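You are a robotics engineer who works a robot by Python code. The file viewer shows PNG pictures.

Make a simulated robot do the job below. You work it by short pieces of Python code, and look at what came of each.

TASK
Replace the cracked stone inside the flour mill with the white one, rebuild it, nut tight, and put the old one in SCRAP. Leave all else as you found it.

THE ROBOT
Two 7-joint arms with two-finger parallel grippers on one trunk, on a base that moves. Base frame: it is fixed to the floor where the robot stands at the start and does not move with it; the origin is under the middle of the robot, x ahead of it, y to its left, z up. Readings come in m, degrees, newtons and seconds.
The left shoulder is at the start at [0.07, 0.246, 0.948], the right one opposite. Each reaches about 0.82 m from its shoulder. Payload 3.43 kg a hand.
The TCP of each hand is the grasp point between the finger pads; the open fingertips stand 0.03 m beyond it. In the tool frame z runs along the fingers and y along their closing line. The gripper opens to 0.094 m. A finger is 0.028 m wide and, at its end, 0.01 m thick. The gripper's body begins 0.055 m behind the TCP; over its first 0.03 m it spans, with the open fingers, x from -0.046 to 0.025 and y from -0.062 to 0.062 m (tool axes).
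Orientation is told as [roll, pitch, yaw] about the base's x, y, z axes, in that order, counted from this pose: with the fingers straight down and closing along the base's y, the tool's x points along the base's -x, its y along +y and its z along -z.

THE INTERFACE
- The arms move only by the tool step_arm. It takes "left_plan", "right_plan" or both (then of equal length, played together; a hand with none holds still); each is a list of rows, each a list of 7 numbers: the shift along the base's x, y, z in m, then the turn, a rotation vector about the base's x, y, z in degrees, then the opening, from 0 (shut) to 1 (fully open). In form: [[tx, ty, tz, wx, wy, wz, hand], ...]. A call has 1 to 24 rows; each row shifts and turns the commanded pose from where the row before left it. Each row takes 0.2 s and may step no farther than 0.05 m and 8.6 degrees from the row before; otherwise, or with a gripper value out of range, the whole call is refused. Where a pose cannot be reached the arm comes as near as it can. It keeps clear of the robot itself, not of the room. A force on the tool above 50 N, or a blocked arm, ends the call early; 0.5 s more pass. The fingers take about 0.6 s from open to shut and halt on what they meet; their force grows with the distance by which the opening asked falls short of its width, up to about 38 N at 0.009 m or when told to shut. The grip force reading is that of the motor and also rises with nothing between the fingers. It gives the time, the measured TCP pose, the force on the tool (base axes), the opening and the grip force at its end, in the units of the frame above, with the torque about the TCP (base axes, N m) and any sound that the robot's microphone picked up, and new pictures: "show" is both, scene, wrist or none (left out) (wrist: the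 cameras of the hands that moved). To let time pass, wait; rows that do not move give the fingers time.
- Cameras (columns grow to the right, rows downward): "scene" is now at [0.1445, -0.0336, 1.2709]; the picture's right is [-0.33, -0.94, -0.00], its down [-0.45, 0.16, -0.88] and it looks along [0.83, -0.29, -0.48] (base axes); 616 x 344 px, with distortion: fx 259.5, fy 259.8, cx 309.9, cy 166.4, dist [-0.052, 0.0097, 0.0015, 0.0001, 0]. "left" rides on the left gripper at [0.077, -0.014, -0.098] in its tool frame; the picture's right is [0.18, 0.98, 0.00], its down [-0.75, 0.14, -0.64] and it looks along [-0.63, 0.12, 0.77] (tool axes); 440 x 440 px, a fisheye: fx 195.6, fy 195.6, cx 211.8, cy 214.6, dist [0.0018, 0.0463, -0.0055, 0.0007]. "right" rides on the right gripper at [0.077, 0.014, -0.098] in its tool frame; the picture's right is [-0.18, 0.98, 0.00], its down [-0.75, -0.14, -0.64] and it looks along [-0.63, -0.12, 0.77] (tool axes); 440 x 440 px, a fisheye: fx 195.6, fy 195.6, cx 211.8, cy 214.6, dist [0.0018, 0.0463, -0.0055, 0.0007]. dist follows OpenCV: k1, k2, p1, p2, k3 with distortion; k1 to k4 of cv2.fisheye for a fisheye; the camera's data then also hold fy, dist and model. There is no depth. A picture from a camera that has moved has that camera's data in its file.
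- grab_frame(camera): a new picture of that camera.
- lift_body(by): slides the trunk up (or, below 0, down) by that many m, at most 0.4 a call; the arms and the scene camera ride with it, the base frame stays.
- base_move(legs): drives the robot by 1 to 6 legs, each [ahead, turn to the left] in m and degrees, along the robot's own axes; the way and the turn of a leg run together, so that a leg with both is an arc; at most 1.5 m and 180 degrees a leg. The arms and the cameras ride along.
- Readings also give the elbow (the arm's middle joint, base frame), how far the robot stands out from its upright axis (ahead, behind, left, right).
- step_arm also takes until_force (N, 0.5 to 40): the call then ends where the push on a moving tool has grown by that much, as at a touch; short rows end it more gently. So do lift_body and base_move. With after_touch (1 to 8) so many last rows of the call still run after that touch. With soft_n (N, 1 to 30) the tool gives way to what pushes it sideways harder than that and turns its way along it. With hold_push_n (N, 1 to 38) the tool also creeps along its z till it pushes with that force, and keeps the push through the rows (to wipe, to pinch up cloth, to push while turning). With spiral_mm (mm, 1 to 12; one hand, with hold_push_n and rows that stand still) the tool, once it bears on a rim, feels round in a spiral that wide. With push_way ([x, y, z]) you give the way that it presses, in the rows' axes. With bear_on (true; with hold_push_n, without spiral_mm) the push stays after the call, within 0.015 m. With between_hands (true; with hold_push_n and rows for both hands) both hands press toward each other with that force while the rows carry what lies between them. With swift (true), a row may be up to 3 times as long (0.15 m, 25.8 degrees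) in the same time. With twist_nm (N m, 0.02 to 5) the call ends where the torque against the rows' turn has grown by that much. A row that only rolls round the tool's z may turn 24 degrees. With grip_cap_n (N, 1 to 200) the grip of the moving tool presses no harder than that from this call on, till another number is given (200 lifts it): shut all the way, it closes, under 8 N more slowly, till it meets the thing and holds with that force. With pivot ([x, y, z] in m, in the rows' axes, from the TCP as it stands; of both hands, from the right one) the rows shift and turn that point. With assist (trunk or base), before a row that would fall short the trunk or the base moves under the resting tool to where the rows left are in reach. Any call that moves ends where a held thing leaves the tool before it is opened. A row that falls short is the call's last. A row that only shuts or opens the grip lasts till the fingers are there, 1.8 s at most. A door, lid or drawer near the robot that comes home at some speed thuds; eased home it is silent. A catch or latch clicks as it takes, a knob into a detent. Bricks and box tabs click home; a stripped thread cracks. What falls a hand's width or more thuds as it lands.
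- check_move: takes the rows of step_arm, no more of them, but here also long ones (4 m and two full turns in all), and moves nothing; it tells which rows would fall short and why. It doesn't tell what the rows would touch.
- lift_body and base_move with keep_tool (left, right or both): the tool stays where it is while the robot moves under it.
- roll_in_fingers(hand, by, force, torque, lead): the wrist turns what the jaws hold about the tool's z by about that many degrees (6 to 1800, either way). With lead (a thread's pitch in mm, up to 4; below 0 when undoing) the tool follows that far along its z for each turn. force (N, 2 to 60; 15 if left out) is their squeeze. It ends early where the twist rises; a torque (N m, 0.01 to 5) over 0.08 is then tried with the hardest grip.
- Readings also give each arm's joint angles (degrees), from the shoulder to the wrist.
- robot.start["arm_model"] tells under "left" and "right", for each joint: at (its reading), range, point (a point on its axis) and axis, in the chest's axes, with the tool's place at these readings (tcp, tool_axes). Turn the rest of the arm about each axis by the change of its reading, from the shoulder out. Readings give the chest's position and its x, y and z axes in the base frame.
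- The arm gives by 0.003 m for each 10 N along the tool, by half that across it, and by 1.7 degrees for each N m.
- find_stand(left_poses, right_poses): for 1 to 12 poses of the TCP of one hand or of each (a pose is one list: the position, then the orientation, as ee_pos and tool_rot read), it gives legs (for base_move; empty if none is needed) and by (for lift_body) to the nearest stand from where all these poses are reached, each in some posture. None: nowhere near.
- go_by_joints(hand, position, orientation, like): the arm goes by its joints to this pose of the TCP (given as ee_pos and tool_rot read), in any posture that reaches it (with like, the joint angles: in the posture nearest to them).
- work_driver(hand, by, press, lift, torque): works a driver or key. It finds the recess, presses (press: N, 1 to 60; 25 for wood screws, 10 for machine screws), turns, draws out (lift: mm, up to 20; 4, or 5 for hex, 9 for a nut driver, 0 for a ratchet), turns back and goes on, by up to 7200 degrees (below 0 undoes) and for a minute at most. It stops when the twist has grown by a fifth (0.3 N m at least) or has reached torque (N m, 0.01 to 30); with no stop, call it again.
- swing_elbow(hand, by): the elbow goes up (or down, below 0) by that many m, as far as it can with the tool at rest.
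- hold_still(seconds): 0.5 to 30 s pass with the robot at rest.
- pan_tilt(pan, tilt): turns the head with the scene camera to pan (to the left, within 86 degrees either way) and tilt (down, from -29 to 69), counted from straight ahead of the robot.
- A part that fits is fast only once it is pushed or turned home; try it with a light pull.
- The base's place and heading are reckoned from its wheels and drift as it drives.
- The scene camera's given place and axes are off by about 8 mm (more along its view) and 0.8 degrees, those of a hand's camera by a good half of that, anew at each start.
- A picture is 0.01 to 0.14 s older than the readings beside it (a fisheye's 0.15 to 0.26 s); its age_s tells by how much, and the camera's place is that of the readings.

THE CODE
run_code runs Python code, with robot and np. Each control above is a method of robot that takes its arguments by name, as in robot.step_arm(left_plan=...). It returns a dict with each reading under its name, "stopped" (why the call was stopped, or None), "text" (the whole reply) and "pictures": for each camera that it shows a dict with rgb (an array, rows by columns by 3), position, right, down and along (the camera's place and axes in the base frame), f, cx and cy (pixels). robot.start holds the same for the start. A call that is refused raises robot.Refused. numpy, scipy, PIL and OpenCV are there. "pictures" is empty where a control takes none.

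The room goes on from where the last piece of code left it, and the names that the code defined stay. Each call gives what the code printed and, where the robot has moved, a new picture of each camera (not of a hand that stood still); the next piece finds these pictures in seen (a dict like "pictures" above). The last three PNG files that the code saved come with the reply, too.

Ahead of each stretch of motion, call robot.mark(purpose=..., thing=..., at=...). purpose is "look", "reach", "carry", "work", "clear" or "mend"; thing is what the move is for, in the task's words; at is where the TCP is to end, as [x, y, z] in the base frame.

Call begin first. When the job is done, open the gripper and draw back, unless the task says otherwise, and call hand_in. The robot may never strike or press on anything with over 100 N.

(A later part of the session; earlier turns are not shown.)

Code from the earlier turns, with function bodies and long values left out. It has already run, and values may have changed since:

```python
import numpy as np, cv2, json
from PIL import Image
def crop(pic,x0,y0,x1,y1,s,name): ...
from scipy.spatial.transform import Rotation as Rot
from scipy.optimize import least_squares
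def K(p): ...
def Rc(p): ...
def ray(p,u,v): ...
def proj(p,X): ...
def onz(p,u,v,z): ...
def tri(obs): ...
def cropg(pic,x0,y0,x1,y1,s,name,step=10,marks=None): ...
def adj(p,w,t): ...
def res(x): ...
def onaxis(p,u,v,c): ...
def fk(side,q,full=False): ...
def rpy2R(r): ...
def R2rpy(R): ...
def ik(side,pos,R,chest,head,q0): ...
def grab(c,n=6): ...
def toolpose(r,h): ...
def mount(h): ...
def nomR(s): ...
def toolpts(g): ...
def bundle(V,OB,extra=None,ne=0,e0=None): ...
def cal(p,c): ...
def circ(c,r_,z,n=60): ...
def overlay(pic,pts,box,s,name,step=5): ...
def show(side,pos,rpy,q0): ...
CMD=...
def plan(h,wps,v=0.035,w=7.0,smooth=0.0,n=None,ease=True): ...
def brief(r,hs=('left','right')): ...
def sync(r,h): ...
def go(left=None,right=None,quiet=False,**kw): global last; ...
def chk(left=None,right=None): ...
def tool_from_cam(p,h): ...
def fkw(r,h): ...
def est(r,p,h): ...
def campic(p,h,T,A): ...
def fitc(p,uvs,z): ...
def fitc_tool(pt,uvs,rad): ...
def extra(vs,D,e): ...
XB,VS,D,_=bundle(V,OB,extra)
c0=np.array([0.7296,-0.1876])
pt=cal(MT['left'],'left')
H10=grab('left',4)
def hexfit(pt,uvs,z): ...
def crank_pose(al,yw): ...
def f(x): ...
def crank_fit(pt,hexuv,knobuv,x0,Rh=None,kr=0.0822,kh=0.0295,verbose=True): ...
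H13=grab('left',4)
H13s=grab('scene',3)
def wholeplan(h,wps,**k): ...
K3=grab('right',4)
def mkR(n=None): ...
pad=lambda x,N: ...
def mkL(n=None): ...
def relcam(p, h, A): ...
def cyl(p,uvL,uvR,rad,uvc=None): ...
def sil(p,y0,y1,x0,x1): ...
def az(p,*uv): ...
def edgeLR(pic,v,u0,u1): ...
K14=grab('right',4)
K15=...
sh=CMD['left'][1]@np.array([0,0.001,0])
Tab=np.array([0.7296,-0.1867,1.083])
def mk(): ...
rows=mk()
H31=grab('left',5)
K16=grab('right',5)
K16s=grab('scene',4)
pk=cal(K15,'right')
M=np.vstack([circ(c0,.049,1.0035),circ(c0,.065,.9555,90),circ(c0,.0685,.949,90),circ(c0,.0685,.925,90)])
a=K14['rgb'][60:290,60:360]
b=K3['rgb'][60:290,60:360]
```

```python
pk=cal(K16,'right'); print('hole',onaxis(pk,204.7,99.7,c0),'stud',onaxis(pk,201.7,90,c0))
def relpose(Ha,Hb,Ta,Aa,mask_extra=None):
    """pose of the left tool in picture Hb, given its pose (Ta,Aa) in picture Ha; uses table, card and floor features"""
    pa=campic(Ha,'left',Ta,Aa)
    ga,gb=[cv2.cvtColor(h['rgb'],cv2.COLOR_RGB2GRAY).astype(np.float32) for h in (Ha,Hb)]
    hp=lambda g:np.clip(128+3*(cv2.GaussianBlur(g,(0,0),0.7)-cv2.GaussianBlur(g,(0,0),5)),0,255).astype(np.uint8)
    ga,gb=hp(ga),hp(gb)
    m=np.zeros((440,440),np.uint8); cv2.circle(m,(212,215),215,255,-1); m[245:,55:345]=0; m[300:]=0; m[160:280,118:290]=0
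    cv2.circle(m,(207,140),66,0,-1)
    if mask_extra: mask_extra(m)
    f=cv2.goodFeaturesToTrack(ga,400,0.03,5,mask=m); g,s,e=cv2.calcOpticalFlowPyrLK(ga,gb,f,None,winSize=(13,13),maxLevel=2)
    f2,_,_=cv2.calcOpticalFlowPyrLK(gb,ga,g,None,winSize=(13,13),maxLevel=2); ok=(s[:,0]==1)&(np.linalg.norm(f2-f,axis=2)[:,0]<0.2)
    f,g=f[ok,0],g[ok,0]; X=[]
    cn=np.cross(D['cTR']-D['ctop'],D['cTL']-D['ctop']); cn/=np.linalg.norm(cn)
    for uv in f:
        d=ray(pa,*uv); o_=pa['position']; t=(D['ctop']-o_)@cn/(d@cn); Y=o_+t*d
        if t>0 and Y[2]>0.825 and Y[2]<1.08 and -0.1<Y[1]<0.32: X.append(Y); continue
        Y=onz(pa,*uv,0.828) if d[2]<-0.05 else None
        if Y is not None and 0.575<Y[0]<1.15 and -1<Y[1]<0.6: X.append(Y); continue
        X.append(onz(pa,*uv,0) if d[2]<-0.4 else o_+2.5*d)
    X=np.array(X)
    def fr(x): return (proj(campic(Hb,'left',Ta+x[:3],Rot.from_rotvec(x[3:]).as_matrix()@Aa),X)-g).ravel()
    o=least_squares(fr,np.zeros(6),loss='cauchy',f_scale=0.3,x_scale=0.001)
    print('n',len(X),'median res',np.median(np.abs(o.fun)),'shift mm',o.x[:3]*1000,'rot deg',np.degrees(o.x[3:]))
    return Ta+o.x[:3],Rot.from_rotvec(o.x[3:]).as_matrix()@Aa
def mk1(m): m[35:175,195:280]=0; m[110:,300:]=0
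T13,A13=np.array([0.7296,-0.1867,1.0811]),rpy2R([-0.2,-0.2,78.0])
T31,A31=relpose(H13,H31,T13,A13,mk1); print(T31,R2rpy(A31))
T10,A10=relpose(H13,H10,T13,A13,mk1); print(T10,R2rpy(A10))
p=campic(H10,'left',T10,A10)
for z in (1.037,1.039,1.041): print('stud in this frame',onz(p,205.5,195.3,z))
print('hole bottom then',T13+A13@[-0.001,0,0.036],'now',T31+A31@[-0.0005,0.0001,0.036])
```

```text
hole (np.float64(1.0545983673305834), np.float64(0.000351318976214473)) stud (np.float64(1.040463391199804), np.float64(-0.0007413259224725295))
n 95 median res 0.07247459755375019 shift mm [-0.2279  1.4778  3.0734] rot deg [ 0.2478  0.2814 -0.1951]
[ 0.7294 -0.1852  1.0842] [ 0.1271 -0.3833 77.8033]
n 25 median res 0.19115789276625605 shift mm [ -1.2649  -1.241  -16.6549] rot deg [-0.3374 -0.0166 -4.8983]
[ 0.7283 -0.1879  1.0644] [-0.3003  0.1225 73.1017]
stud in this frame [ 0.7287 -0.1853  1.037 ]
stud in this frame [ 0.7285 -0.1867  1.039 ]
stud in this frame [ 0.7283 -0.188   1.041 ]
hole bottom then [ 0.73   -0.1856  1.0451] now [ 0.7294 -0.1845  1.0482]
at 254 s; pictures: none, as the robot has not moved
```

```python
tg=CMD['left'][0]+[-0.0006,-0.0018,0]
rows=plan('left',[(tg+[0,0,-0.005],None,0),(np.r_[tg[:2],1.038],None,0)],v=0.004,ease=False)
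r=go(left=rows,until_force=7)
H32=grab('left',5); K17=grab('right',5)
cropg(H32,160,150,260,240,10,'a.png',step=5); cropg(K17,120,40,250,140,8,'c.png',step=10)
```

```text
STOPPED stopped in row 11 (left hand): the force on the tool changed by as much as was asked; the commanded pose now lies on the row's line, as far along as the tool got
t 257.1 stopped: stopped in row 11 (left hand): the force on the tool changed by as much as was asked; the commanded pose now lies on the row's line, as far along as the tool got
  left [0.7296, -0.1865, 1.052] [0.3, -0.2, 77.7] F [1.0, 3.1, -2.8] T [0.14, -0.05, 0.0] gap 0.029 gf 38.0 q [138.8, 0.6, 36.6, 81.1, -3.3, -78.9, 160.3]
    cmd [ 0.7296 -0.1865  1.052 ] [ 0.3 -0.2 77.7] diff mm [0. 0. 0.]
  | left joints allow a turn about the tool's z of: [360.0, -30.0]
  | stopped in row 11 (left hand): the force on the tool changed by as much as was asked; the commanded pose now lies on the row's line, as far along as the tool got
at 257 s; pictures: scene, right, left, a.png, c.png
```

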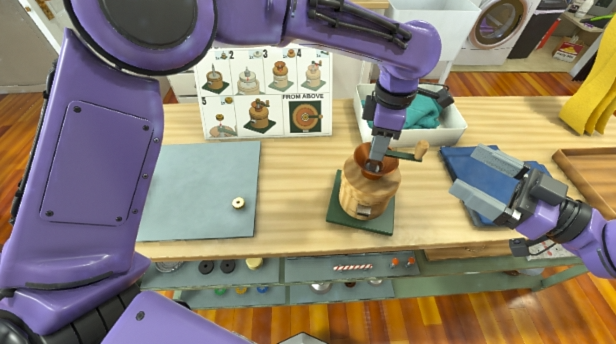

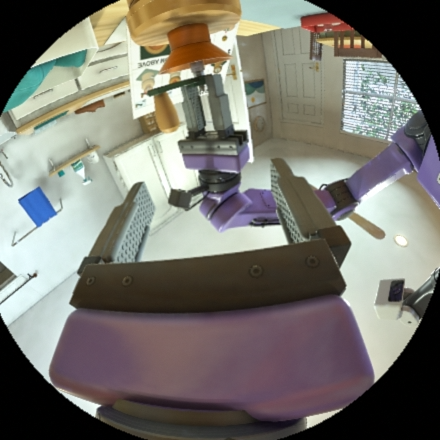

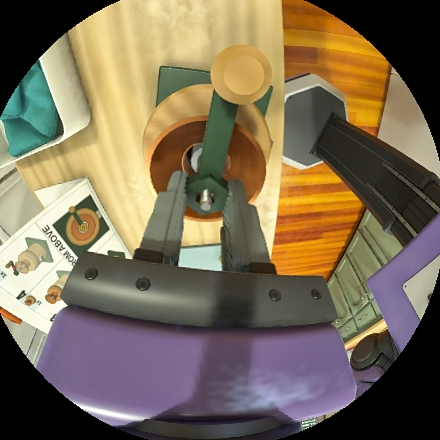

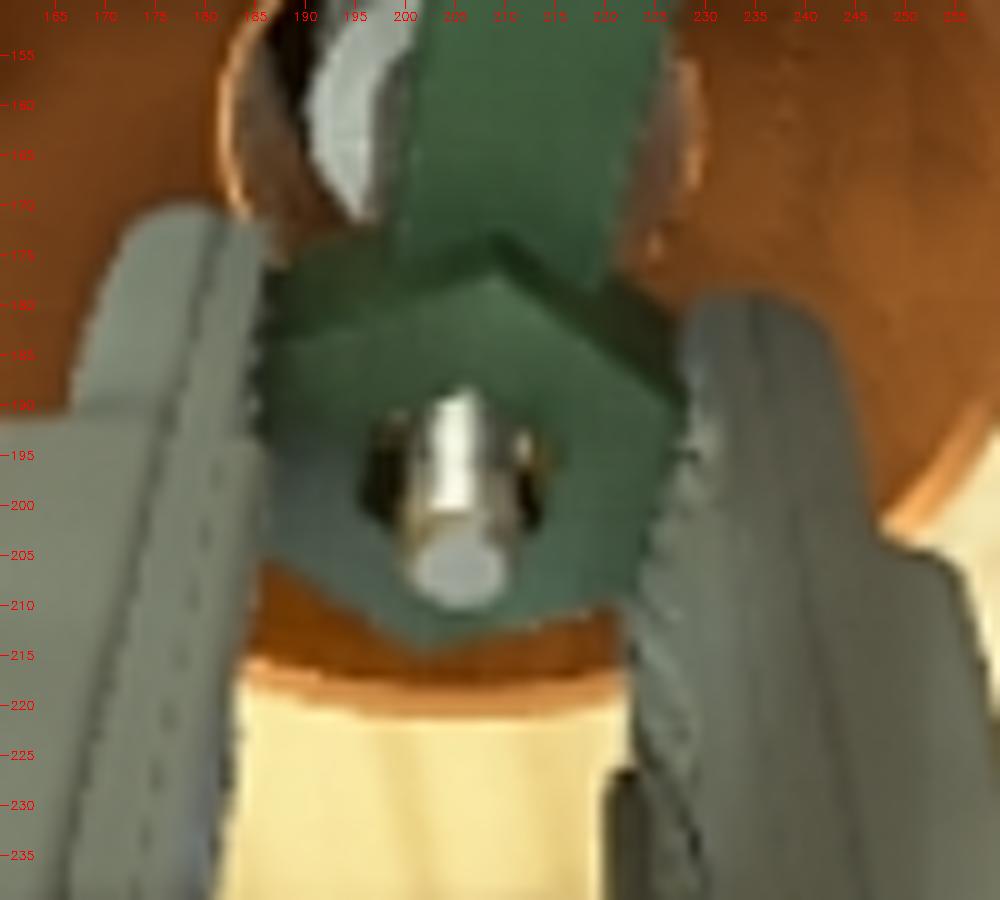

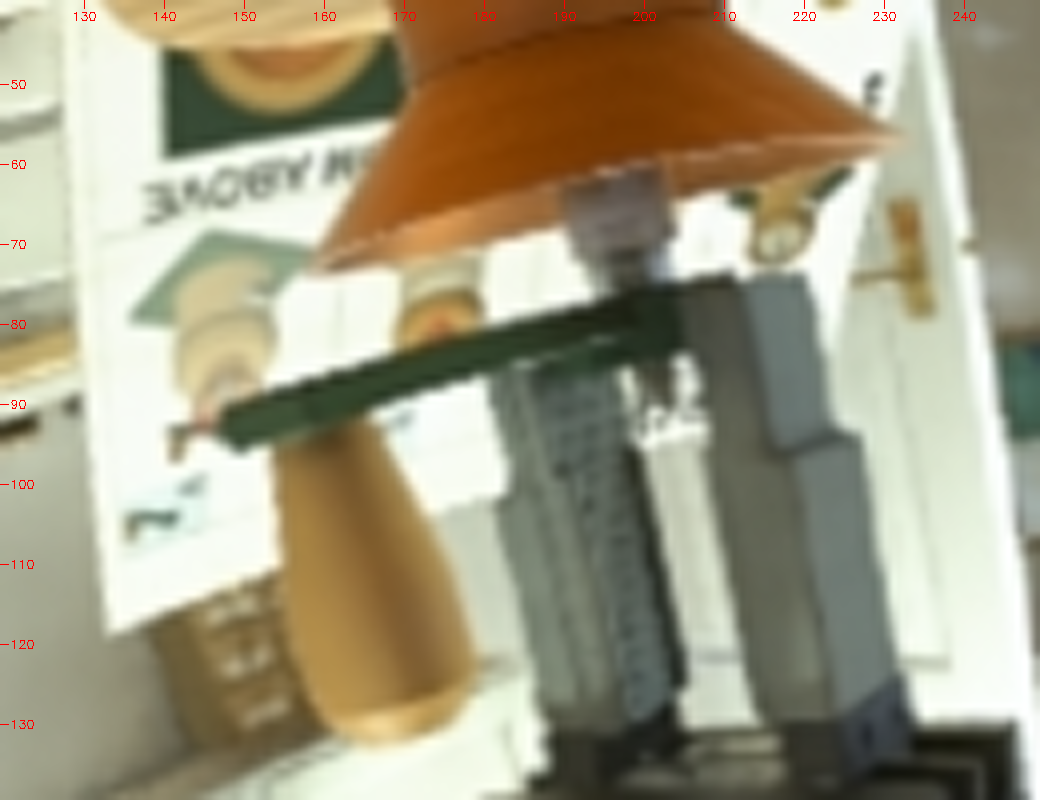

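```python
robot.mark(purpose="work",thing="crank",at=[0.7298,-0.1857,1.045])
r=go(left=[[0.0002,0.0008,-0.002,0,0,0,0],[0,0,-0.002,0,0,0,0],[0,0,-0.0015,0,0,0,0],[0,0,-0.0015,0,0,0,0],[0,0,0,0,0,0,0],[0,0,0,0,0,0,0]])
H33=grab('left',5); K18=grab('right',5)
cropg(H33,160,150,260,240,10,'a.png',step=5); cropg(K18,120,40,250,140,8,'c.png',step=10)
```

```text
t 258.4 stopped: None
  left [0.7299, -0.1867, 1.047] [0.5, -0.1, 78.0] F [-0.4, 5.1, 0.6] T [0.21, 0.01, -0.04] gap 0.029 gf 37.5 q [139.9, -1.4, 33.8, 81.4, -0.3, -77.0, 157.9]
    cmd [ 0.7298 -0.1857  1.045 ] [ 0.3 -0.2 77.7] diff mm [ 0.1 -1.   2. ]
  | left_mean force: [-0.67, 4.77, 0.22]
  | right_mean force: [-0.05, -0.43, -0.33]
  | left joints allow a turn about the tool's z of: [360.0, -30.0]
at 258 s; pictures: scene, left, a.png, c.png
```

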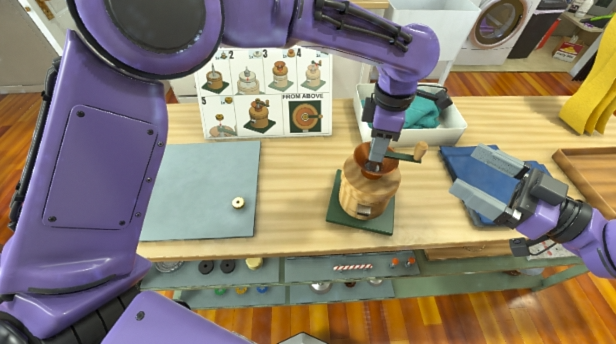

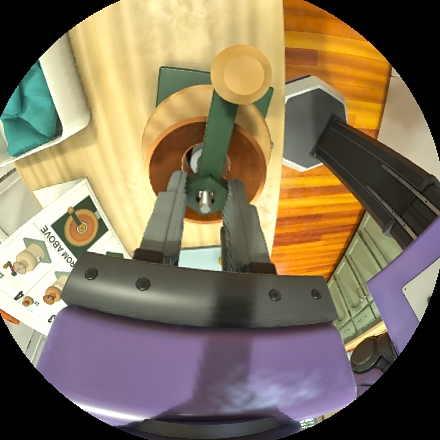

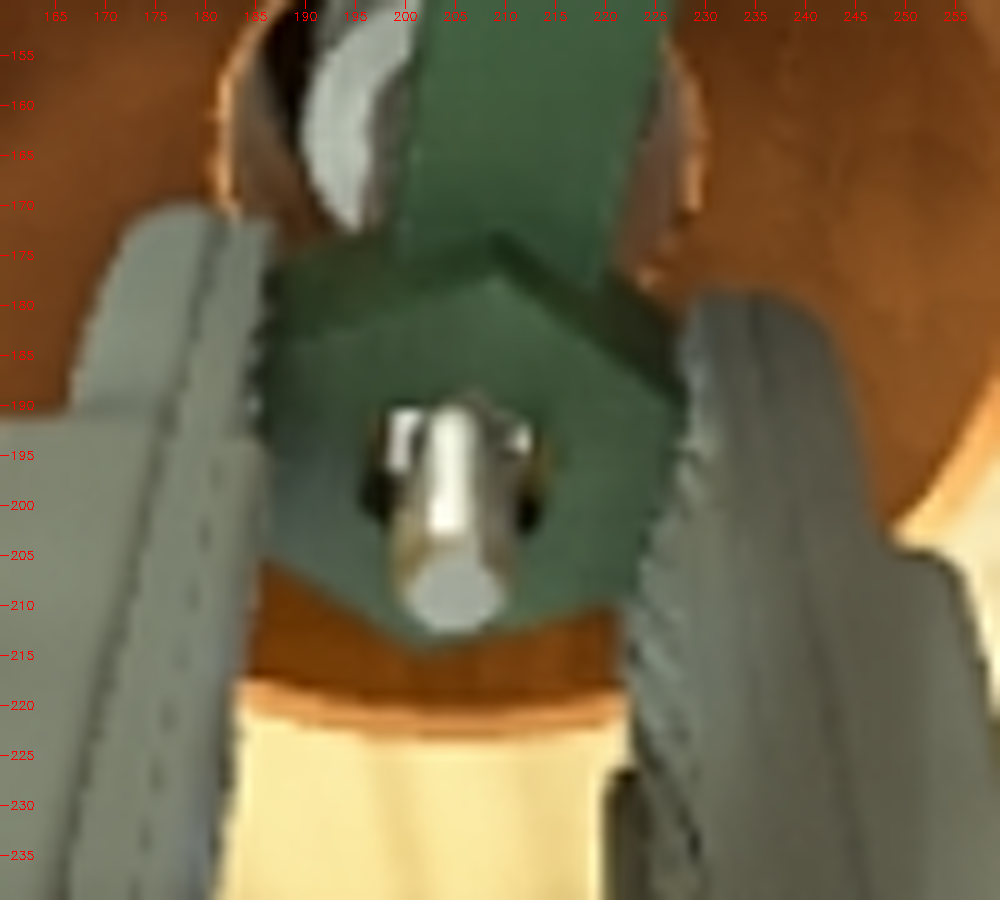

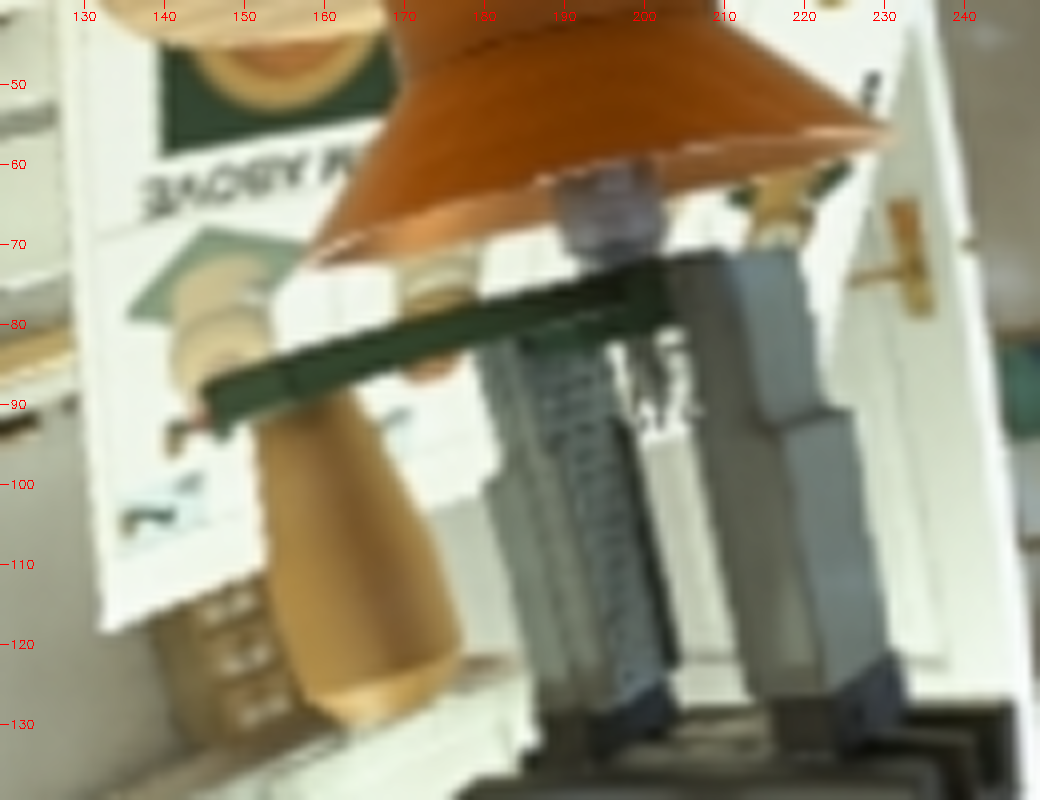

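```python
r=go(left=[[-0.0001,0.0018,-0.001,0,0,0,0],[0,0,-0.0015,0,0,0,0],[0,0,-0.0015,0,0,0,0],[0,0,0,0,0,0,0],[0,0,0,0,0,0,0]])
H34=grab('left',5); K19=grab('right',5); K19s=grab('scene',4)
cropg(H34,160,150,260,240,10,'a.png',step=5); cropg(K19,120,40,250,140,8,'c.png',step=10)
```

```text
t 259.5 stopped: None
  left [0.7289, -0.1862, 1.0434] [0.3, 0.0, 78.2] F [0.5, 2.2, 3.4] T [0.17, 0.02, 0.0] gap 0.029 gf 38.1 q [139.8, -1.4, 33.6, 81.8, -0.7, -76.2, 157.6]
    cmd [ 0.7297 -0.1839  1.041 ] [ 0.3 -0.2 77.7] diff mm [-0.8 -2.3  2.4]
  | left_mean force: [-0.31, 2.84, 2.65]
  | right_mean force: [0.5, 0.1, 0.17]
  | left joints allow a turn about the tool's z of: [360.0, -30.0]
at 260 s; pictures: scene, left, a.png, c.png
```

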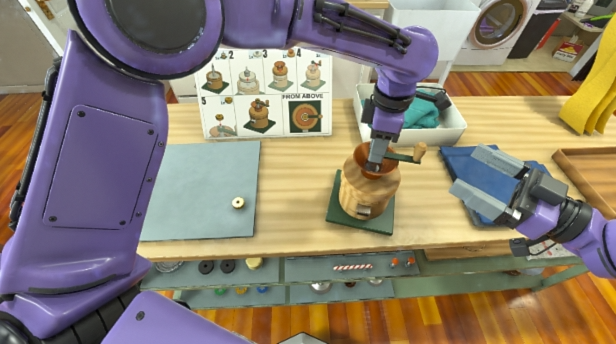

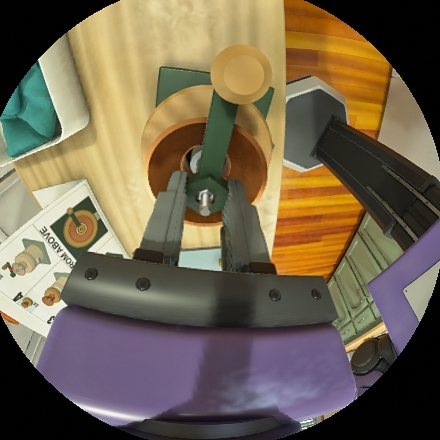

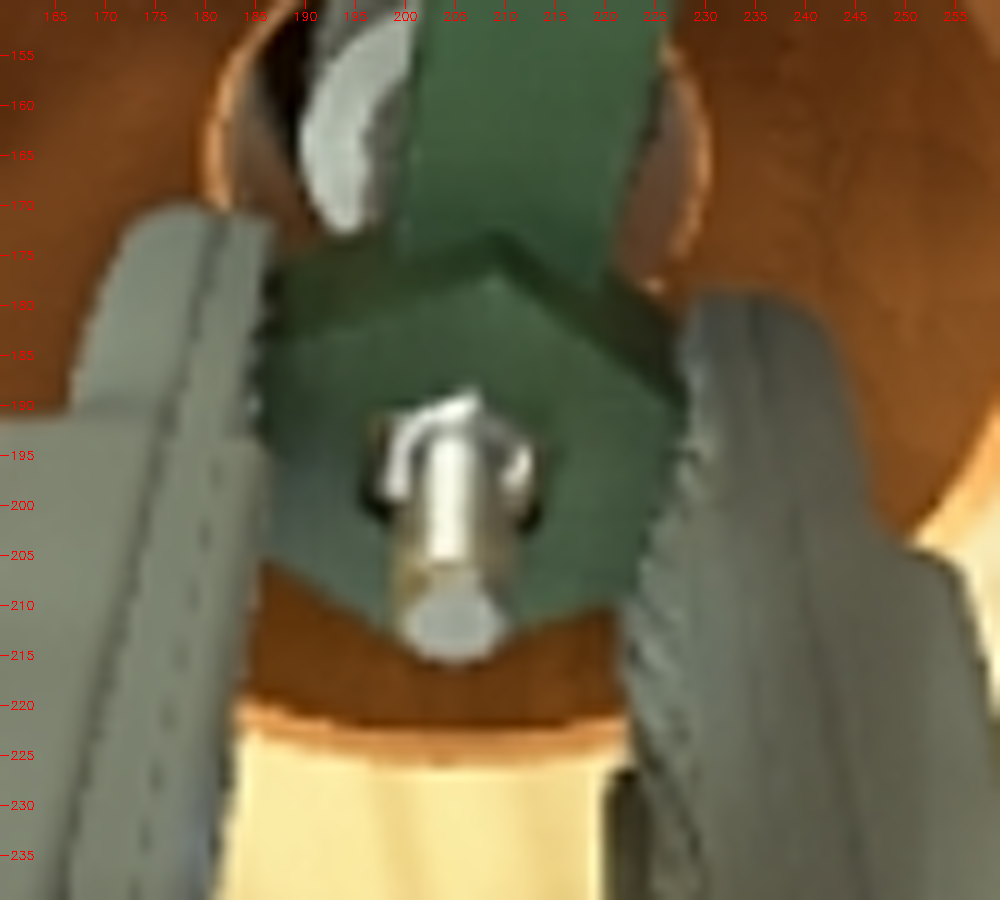

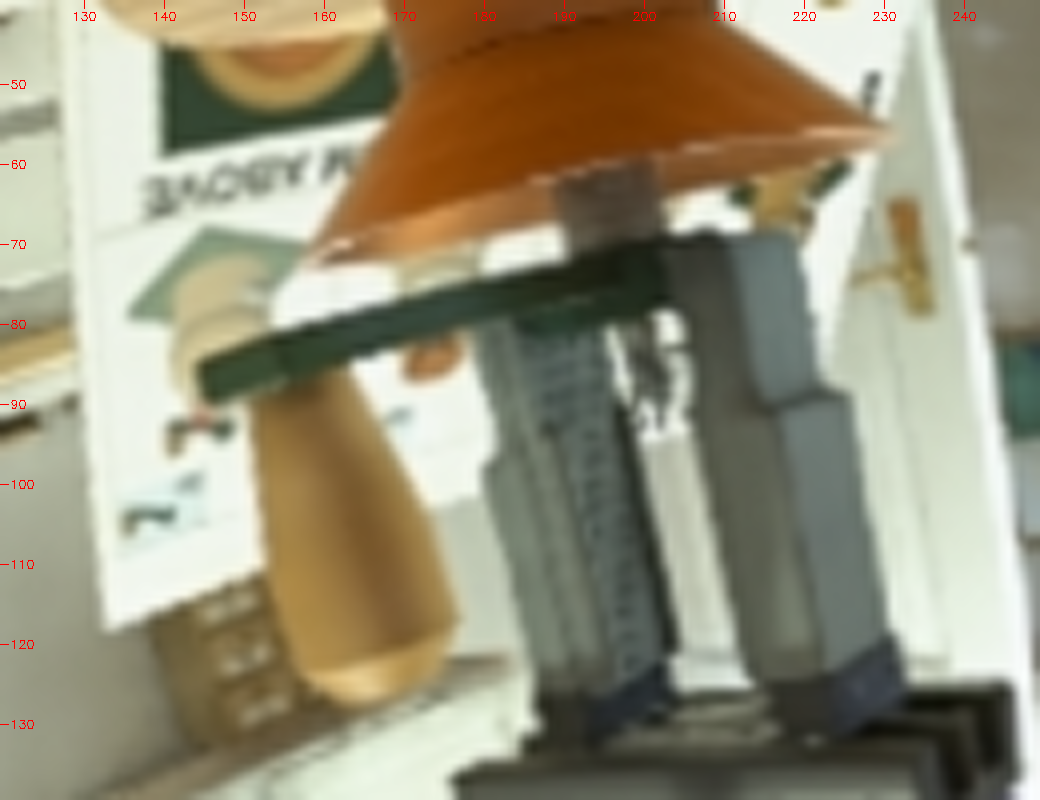

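```python
robot.mark(purpose="clear",thing="crank",at=[0.7296,-0.186,1.10])
r=go(left=[[0,0,0.001,0,0,0,0.48]],quiet=True)
CMD['left'][0]=np.array([0.7293,-0.1852,1.043]); CMD['left'][1]=rpy2R([0.2,-0.1,78])
rows=plan('left',[([0.7293,-0.1852,1.105],None,0.48),([0.725,0.02,1.06],[0,0,58],0.5),([0.702,0.141,0.95],[0,0,45],0.5),([0.701,0.1415,0.895],None,0.5)],v=0.038,smooth=0.5)
print(len(rows)); print(np.cumsum(np.array(rows)[:,:3],0)+CMD['left'][0]); t=robot.check_move(left_plan=rows)['text']; print(t)
if t.startswith('every'):
    robot.mark(purpose="reach",thing="nut",at=[0.701,0.1415,0.862])
    r=go(left=rows)
    H35=grab('left',5); K20=grab('right',5); K20s=grab('scene',4)
    cropg(H35,160,130,260,220,10,'a.png',step=5); cropg(K20,120,40,250,140,8,'b.png',step=10); cropg(K20s,330,120,435,200,10,'c.png',step=5)
```

```text
15
[[ 0.7293 -0.1851  1.061 ]
 [ 0.7292 -0.1809  1.092 ]
 [ 0.7287 -0.1568  1.0982]
 [ 0.728  -0.122   1.0911]
 [ 0.7272 -0.0867  1.0834]
 [ 0.7265 -0.0513  1.0756]
 [ 0.7257 -0.016   1.0678]
 [ 0.7241  0.0176  1.0569]
 [ 0.72    0.046   1.0362]
 [ 0.715   0.0726  1.0122]
 [ 0.71    0.0991  0.9881]
 [ 0.7051  0.1247  0.9636]
 [ 0.702   0.1395  0.934 ]
 [ 0.7012  0.1413  0.9076]
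 [ 0.701   0.1415  0.895 ]]
every row is in reach
t 264.5 stopped: None
  left [0.7008, 0.1407, 0.8964] [0.2, 0.1, 45.1] F [1.0, 0.5, -0.4] T [-0.02, 0.03, -0.02] gap 0.0472 gf 0.1 q [156.1, 45.7, -2.2, 126.4, -54.3, -51.0, 114.6]
    cmd [0.701  0.1415 0.895 ] [ 0.  0. 45.] diff mm [-0.2 -0.8  1.4]
  | left joints allow a turn about the tool's z of: [300.0, -150.0]
at 265 s; pictures: scene, right, left, a.png, b.png, c.png
```

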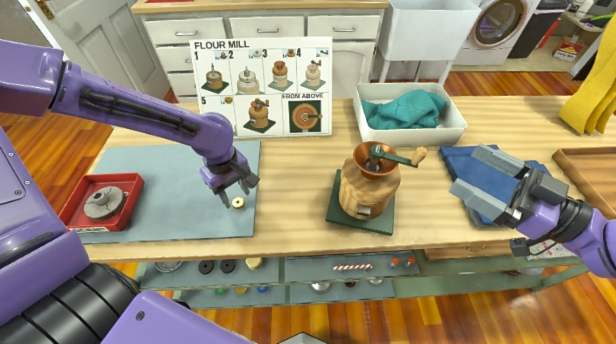

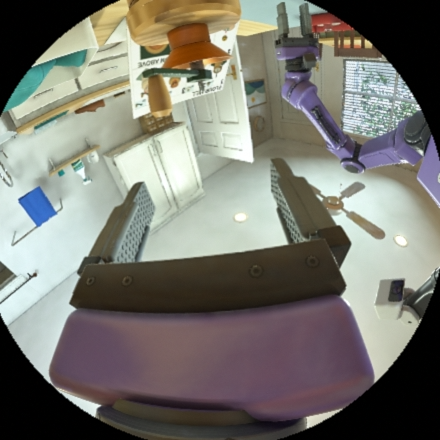

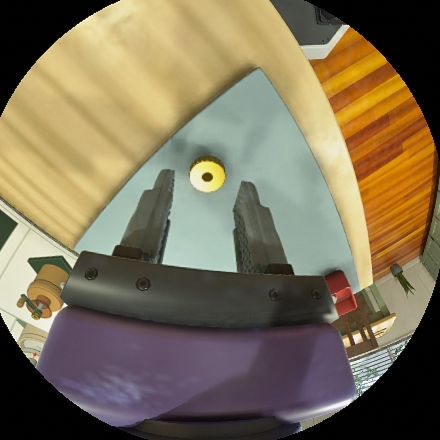

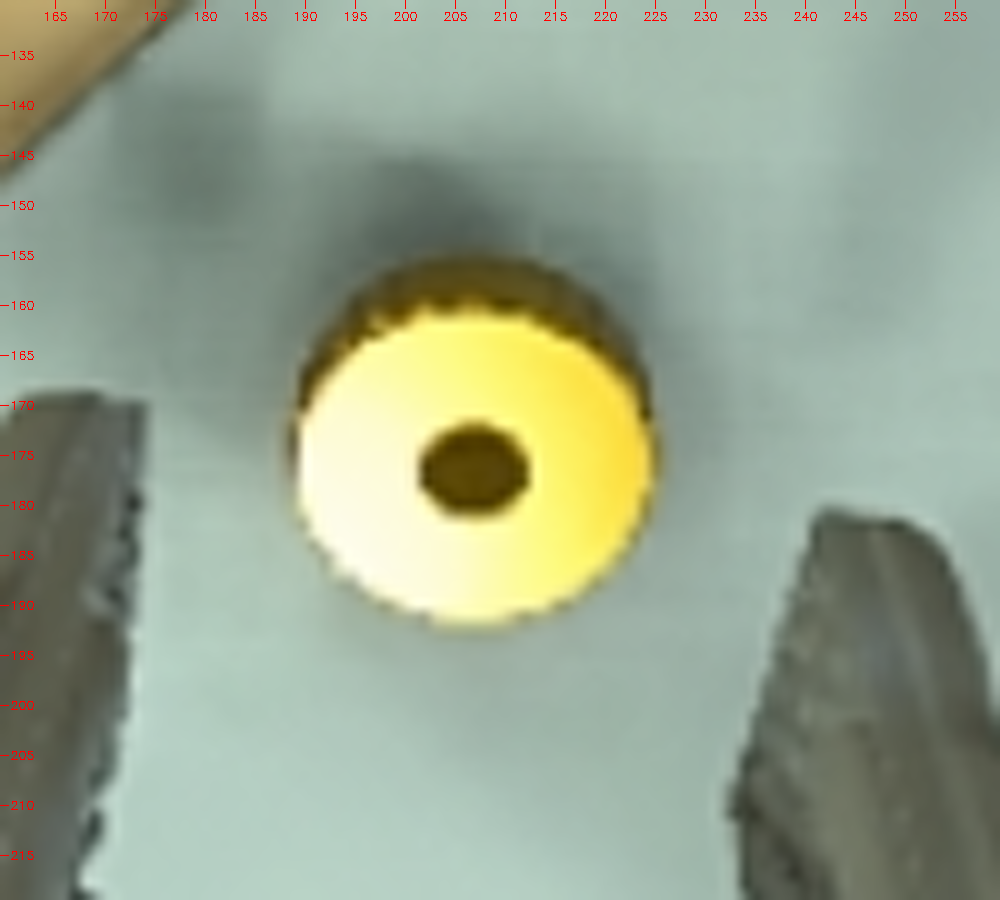

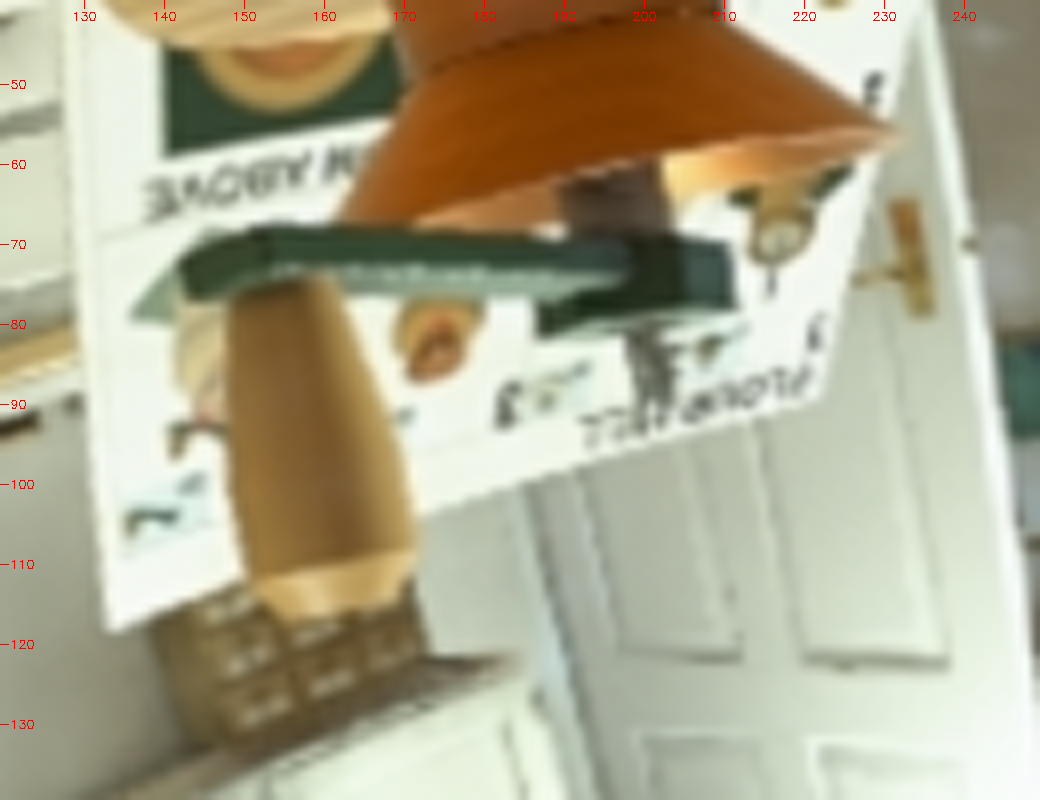

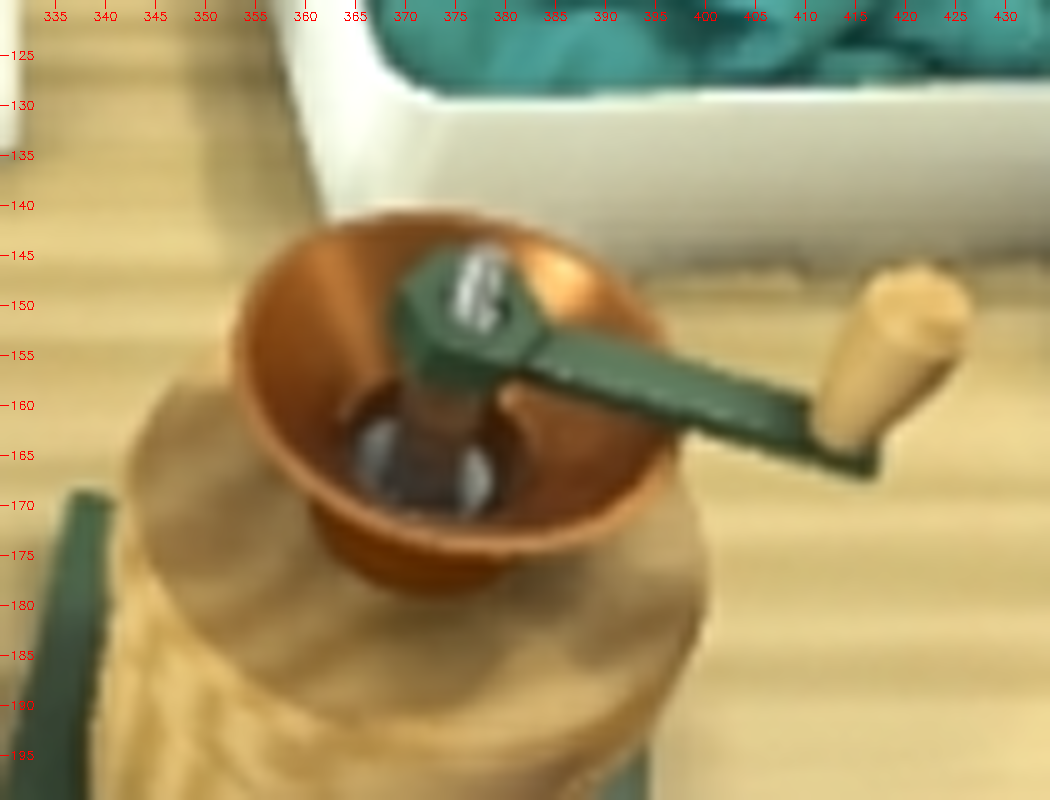

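```python
def nutpos(uvc,uvL,uvR,rad=0.01510):
    f=lambda z:np.linalg.norm(onz(pt,*uvL,z)-onz(pt,*uvR,z))/2-rad
    from scipy.optimize import brentq
    z=brentq(f,-0.02,0.2); return onz(pt,*uvc,z)
print('ref H9',nutpos((205.3,198.3),(184.2,198),(227,198.5)))
nn=nutpos((206.8,176.5),(188.4,175.5),(225.5,176.5)); print(nn,[onz(pt,206.8,176.5,z) for z in (.050,.054)])
tg=CMD['left'][0]+CMD['left'][1]@(np.array([nn[0],nn[1],nn[2]])-[0,0,0.0215]); print(tg)
tg[2]=max(tg[2],0.862)
r=go(left=plan('left',[(tg,None,0.45)],v=0.012))
H36=grab('left',5); cropg(H36,160,150,260,240,10,'a.png',step=5)
```

```text
ref H9 [-0.0005  0.0002  0.0204]
[0.0019 0.0004 0.0481] [array([0.0009, 0.0005, 0.05  ]), array([-0.0012,  0.0008,  0.054 ])]
[0.6994 0.1404 0.8684]
t 265.9 stopped: None
  left [0.6999, 0.1388, 0.8692] [0.3, 0.0, 45.0] F [0.6, -0.3, -0.6] T [0.04, 0.01, -0.02] gap 0.0427 gf 0.0 q [149.7, 45.5, -0.5, 125.1, -59.3, -46.8, 116.5]
    cmd [0.6994 0.1404 0.8684] [ 0.  0. 45.] diff mm [ 0.5 -1.6  0.8]
  | left joints allow a turn about the tool's z of: [300.0, -160.0]
at 266 s; pictures: scene, left, a.png
```

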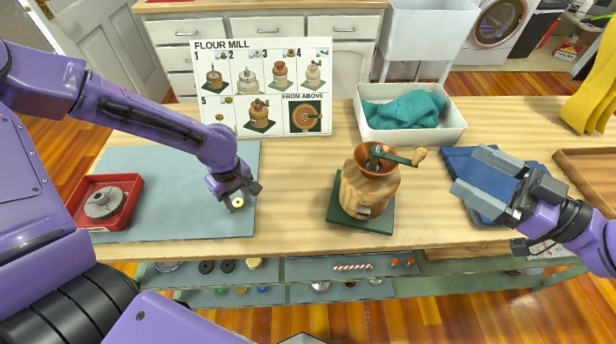

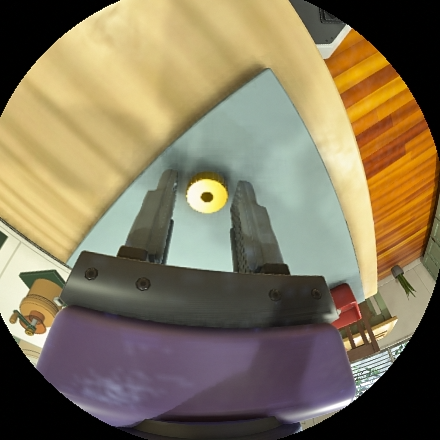

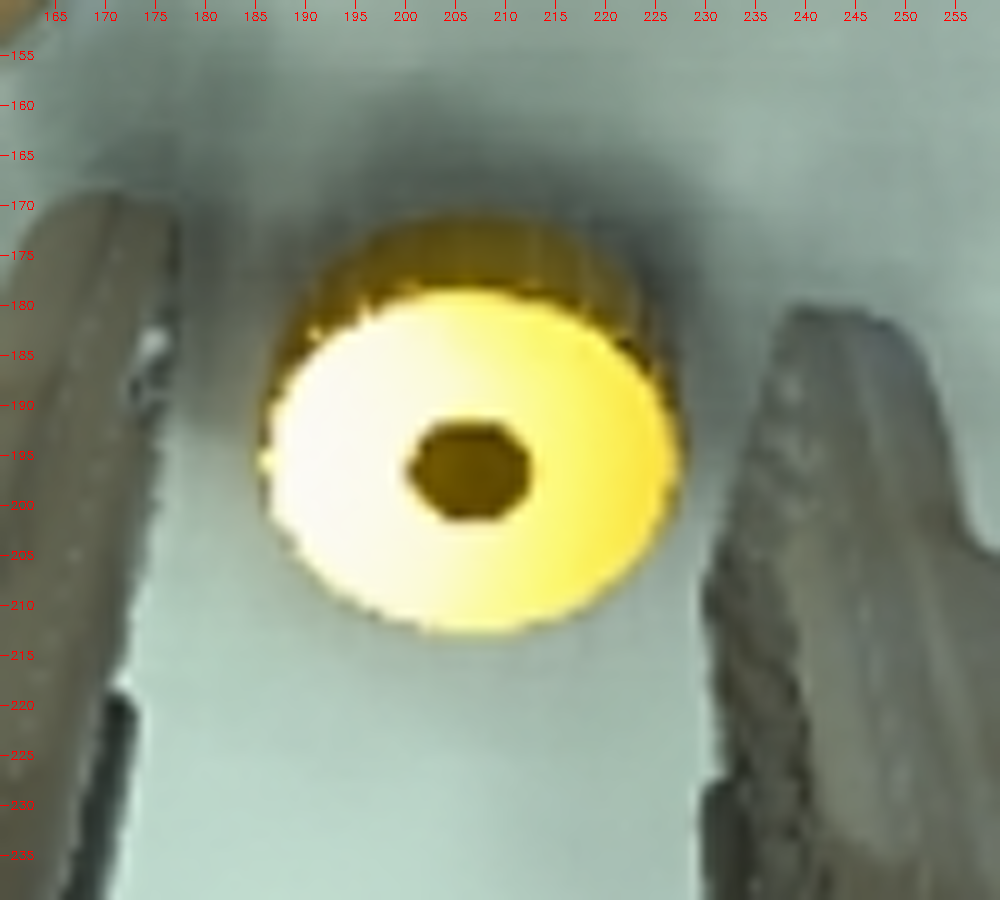

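```python
sh=CMD['left'][1]@np.array([0,0.0007,0])
r=go(left=[[sh[0],sh[1],0,0,0,0,0.38],[0,0,0,0,0,0,0.0]])
Tab=np.array([0.7293,-0.1865,1.108])
rows=plan('left',[([0.702,0.138,0.94],None,0),([0.725,-0.03,1.085],[0,0,45],0),(Tab+[0,0.03,0.006],None,0),(Tab,None,0)],v=0.038,smooth=0.7)
print(len(rows)); t=robot.check_move(left_plan=rows)['text']; print(t)
if t.startswith('every'):
    robot.mark(purpose="carry",thing="nut",at=[0.7293,-0.1865,1.068])
    r=go(left=rows)
    H37=grab('left',6); K21=grab('right',5); K21s=grab('scene',4)
    cropg(H37,160,130,260,220,10,'a.png',step=5); cropg(K21,160,60,260,160,10,'b.png',step=5); cropg(K21s,350,105,420,175,13,'c.png',step=5)
```

```text
t 266.6 stopped: None
  left [0.6986, 0.1407, 0.8679] [0.2, 0.1, 45.1] F [-0.2, 0.6, 0.1] T [0.0, 0.01, -0.01] gap 0.0286 gf 37.8 q [149.9, 45.5, -0.8, 125.3, -59.4, -46.6, 116.5]
    cmd [0.6989 0.1409 0.8684] [ 0.  0. 45.] diff mm [-0.3 -0.2 -0.5]
  | left joints allow a turn about the tool's z of: [300.0, -160.0]
14
every row is in reach
t 270.0 stopped: None
  left [0.7295, -0.1891, 1.1074] [0.2, 0.1, 45.1] F [-0.7, 0.1, -0.2] T [0.01, -0.02, 0.03] gap 0.0286 gf 38.2 q [142.1, 1.5, 38.9, 77.0, 1.4, -88.4, 130.4]
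    cmd [ 0.7293 -0.1865  1.108 ] [ 0.  0. 45.] diff mm [ 0.2 -2.6 -0.6]
  | left joints allow a turn about the tool's z of: [360.0, -60.0]
at 270 s; pictures: scene, left, a.png, b.png, c.png
```

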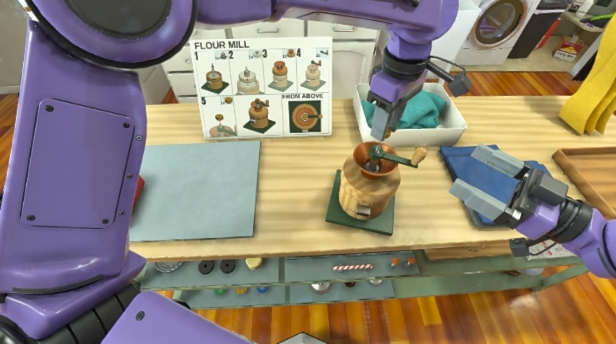

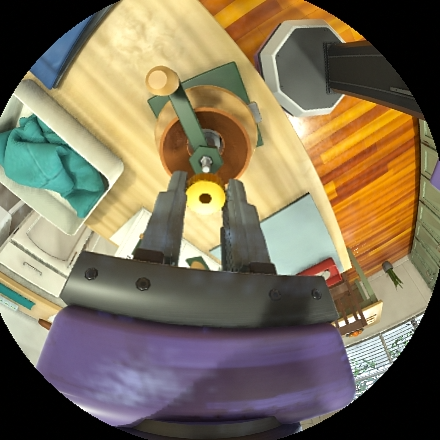

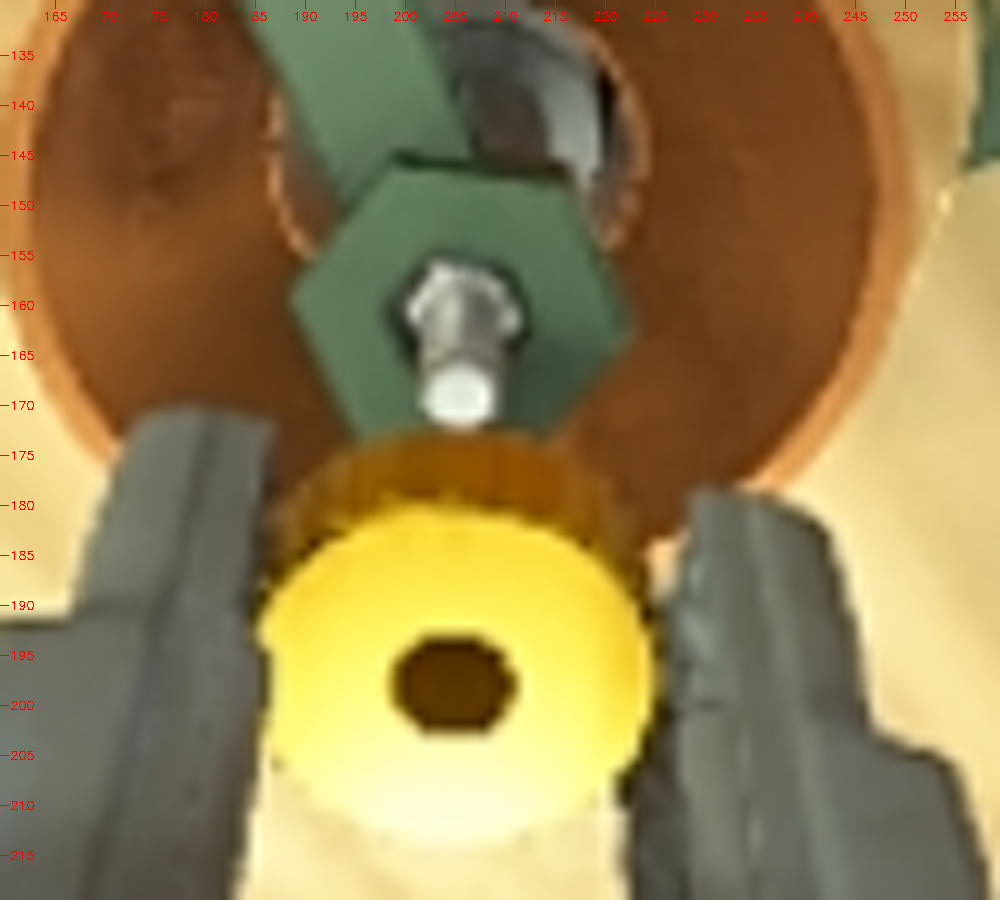

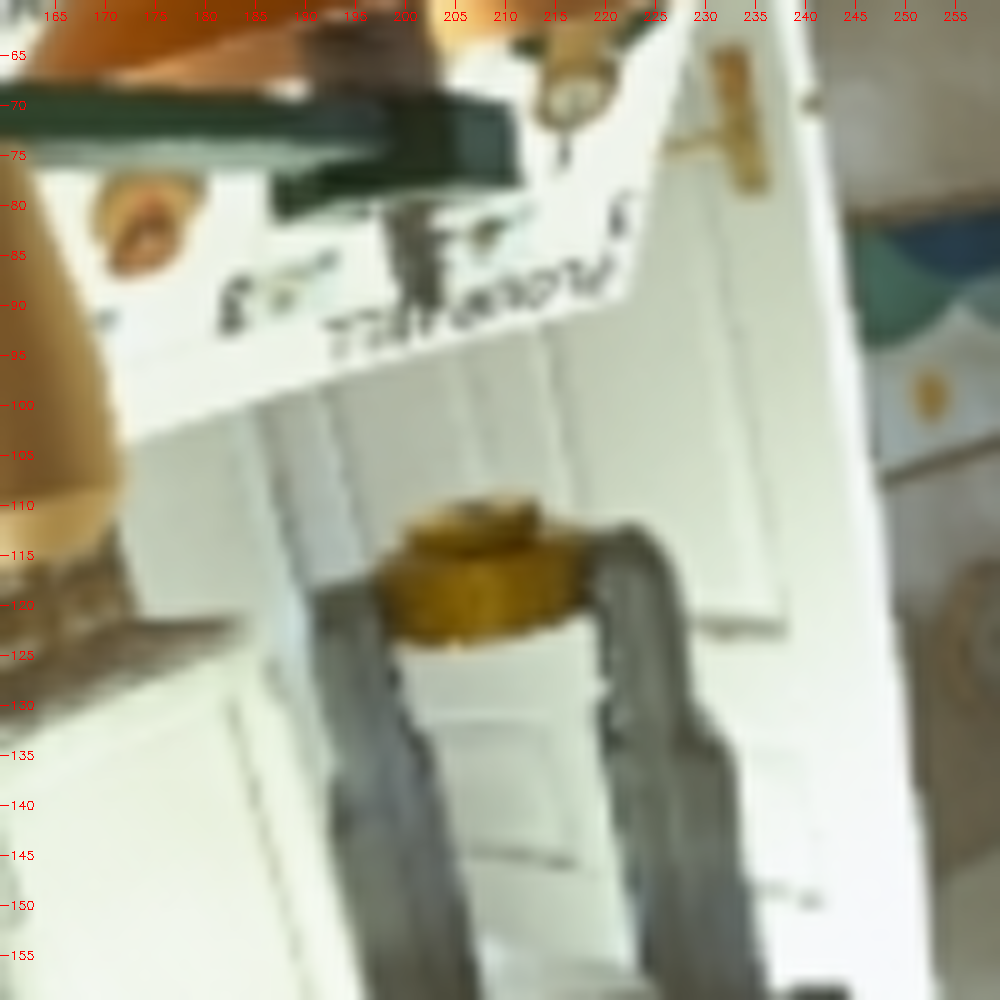

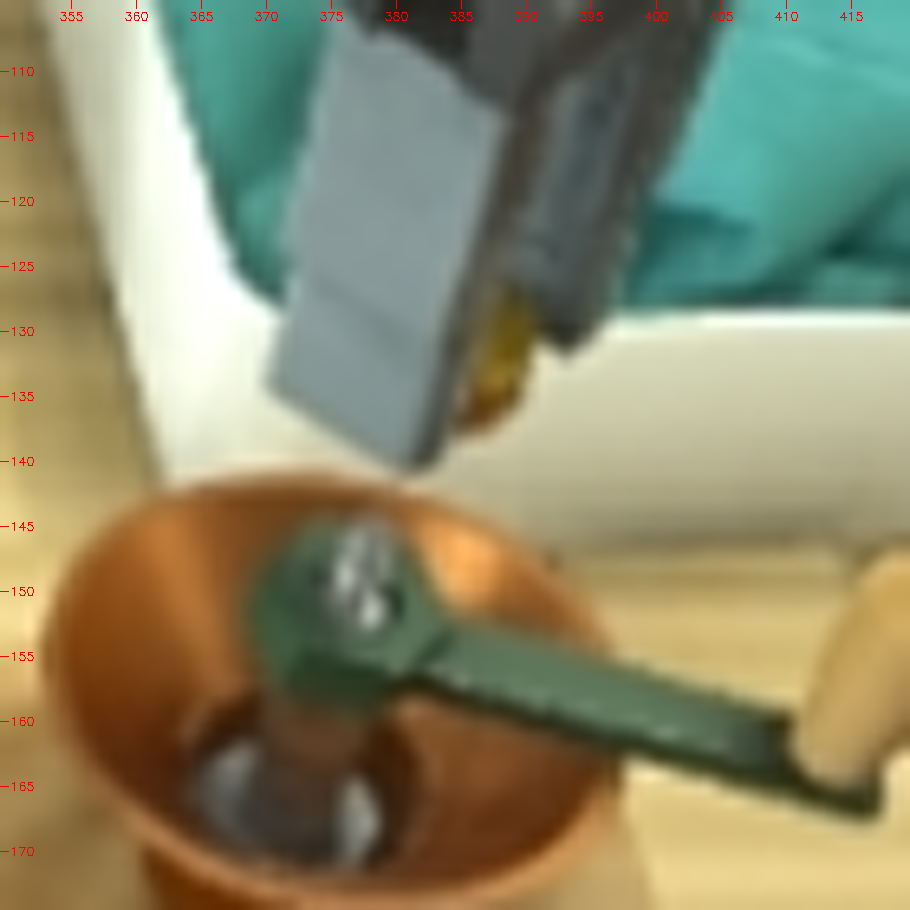

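```python
pk=cal(K21,'right')
zs={n:onaxis(pk,*uv,c0) for n,uv in dict(stud=(201.8,90.5),colbot=(206.6,111),nutL=(197.3,119),nutR=(218.5,116),nuttopfront=(208.7,123.5),nutbotfront=(207.6,115)).items()}
for n in zs: print(n,np.round(zs[n],4))
nt=onz(pt,204.7,198,0.0207); print('nut top in tool',nt)
A=tool_from_cam(H37,'left')[1]
for z in (0.066,0.068,0.070,0.072):
    s=onz(pt,205.4,169,z); print(z,s,'world offset stud-nut',A@(s-(nt+[0,0,0.015])))
print('hex',crank_fit(pt,[(199,146.3),(216.3,148.2),(222.8,162),(np.nan,np.nan),(np.nan,np.nan),(188.3,159.3)],(156.5,77),[0,0,.08,-33,-9,0,.017],Rh=0.01665))
```

```text
stud [1.0412 0.0008]
colbot [1.0711 0.0012]
nutL [ 1.0795 -0.014 ]
nutR [1.0815 0.016 ]
nuttopfront [1.0897 0.0003]
nutbotfront [1.0771 0.0014]
nut top in tool [-0.0005 -0.0002  0.0207]
0.066 [-0.0003 -0.0008  0.066 ] world offset stud-nut [ 0.0001 -0.0005 -0.0303]
0.068 [-0.0013 -0.0007  0.068 ] world offset stud-nut [ 0.0007  0.0003 -0.0323]
0.07 [-0.0023 -0.0006  0.07  ] world offset stud-nut [ 0.0014  0.0011 -0.0343]
0.072 [-0.0033 -0.0005  0.072 ] world offset stud-nut [ 0.002   0.0019 -0.0363]
pos [ 0.0027 -0.0012  0.0771] yaw,pitch,roll [-33.3197  -1.6822   2.3255] Rh 0.016452380788665583 sd [0.0008 0.0002 0.0017 0.6922 2.8237 1.0301 0.0001] res [-1.9 -1.7  0.6 -2.   1.   2.5 -0.1  0.4  1.   1.8 -2.   0.8]
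hex [  0.0027  -0.0012   0.0771 -33.3197  -1.6822   2.3255   0.0165]
at 270 s; pictures: none, as the robot has not moved
```

```python
T37=np.zeros(3); A37=A.copy(); Tw37=np.array([0.7295,-0.1880,1.1077]); studW=Tw37+A37@onz(pt,205.4,169,0.066); print('stud',studW)
r=go(left=plan('left',[(CMD['left'][0]+[0.0001,-0.0005,-0.0265],None,0)],v=0.009))
H38=grab('left',6); K22=grab('right',6)
def mk2(m): cv2.circle(m,(162,82),30,0,-1); m[20:130,255:]=0
T38,A38=relpose(H37,H38,Tw37,A37,mk2)
print('collar minus stud',T38+A38@(nt+[0,0,0.015])-studW)
cropg(H38,160,130,260,220,10,'a.png',step=5); cropg(K22,170,60,240,130,14,'b.png',step=5)
```

```text
stud [ 0.73   -0.1883  1.0417]
t 271.4 stopped: None
  left [0.7292, -0.1891, 1.0813] [0.2, 0.2, 45.1] F [-0.7, 0.5, -0.2] T [0.01, 0.01, -0.02] gap 0.0286 gf 37.9 q [140.1, 1.9, 38.8, 79.0, -2.0, -84.2, 129.9]
    cmd [ 0.7294 -0.187   1.0815] [ 0.  0. 45.] diff mm [-0.2 -2.1 -0.2]
  | left joints allow a turn about the tool's z of: [360.0, -60.0]
n 203 median res 0.4451928460144643 shift mm [  3.7072  -1.1091 -28.3095] rot deg [-0.0698  0.2276 -0.0068]
collar minus stud [ 0.0034 -0.0007  0.002 ]
at 271 s; pictures: scene, left, a.png, b.png
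```

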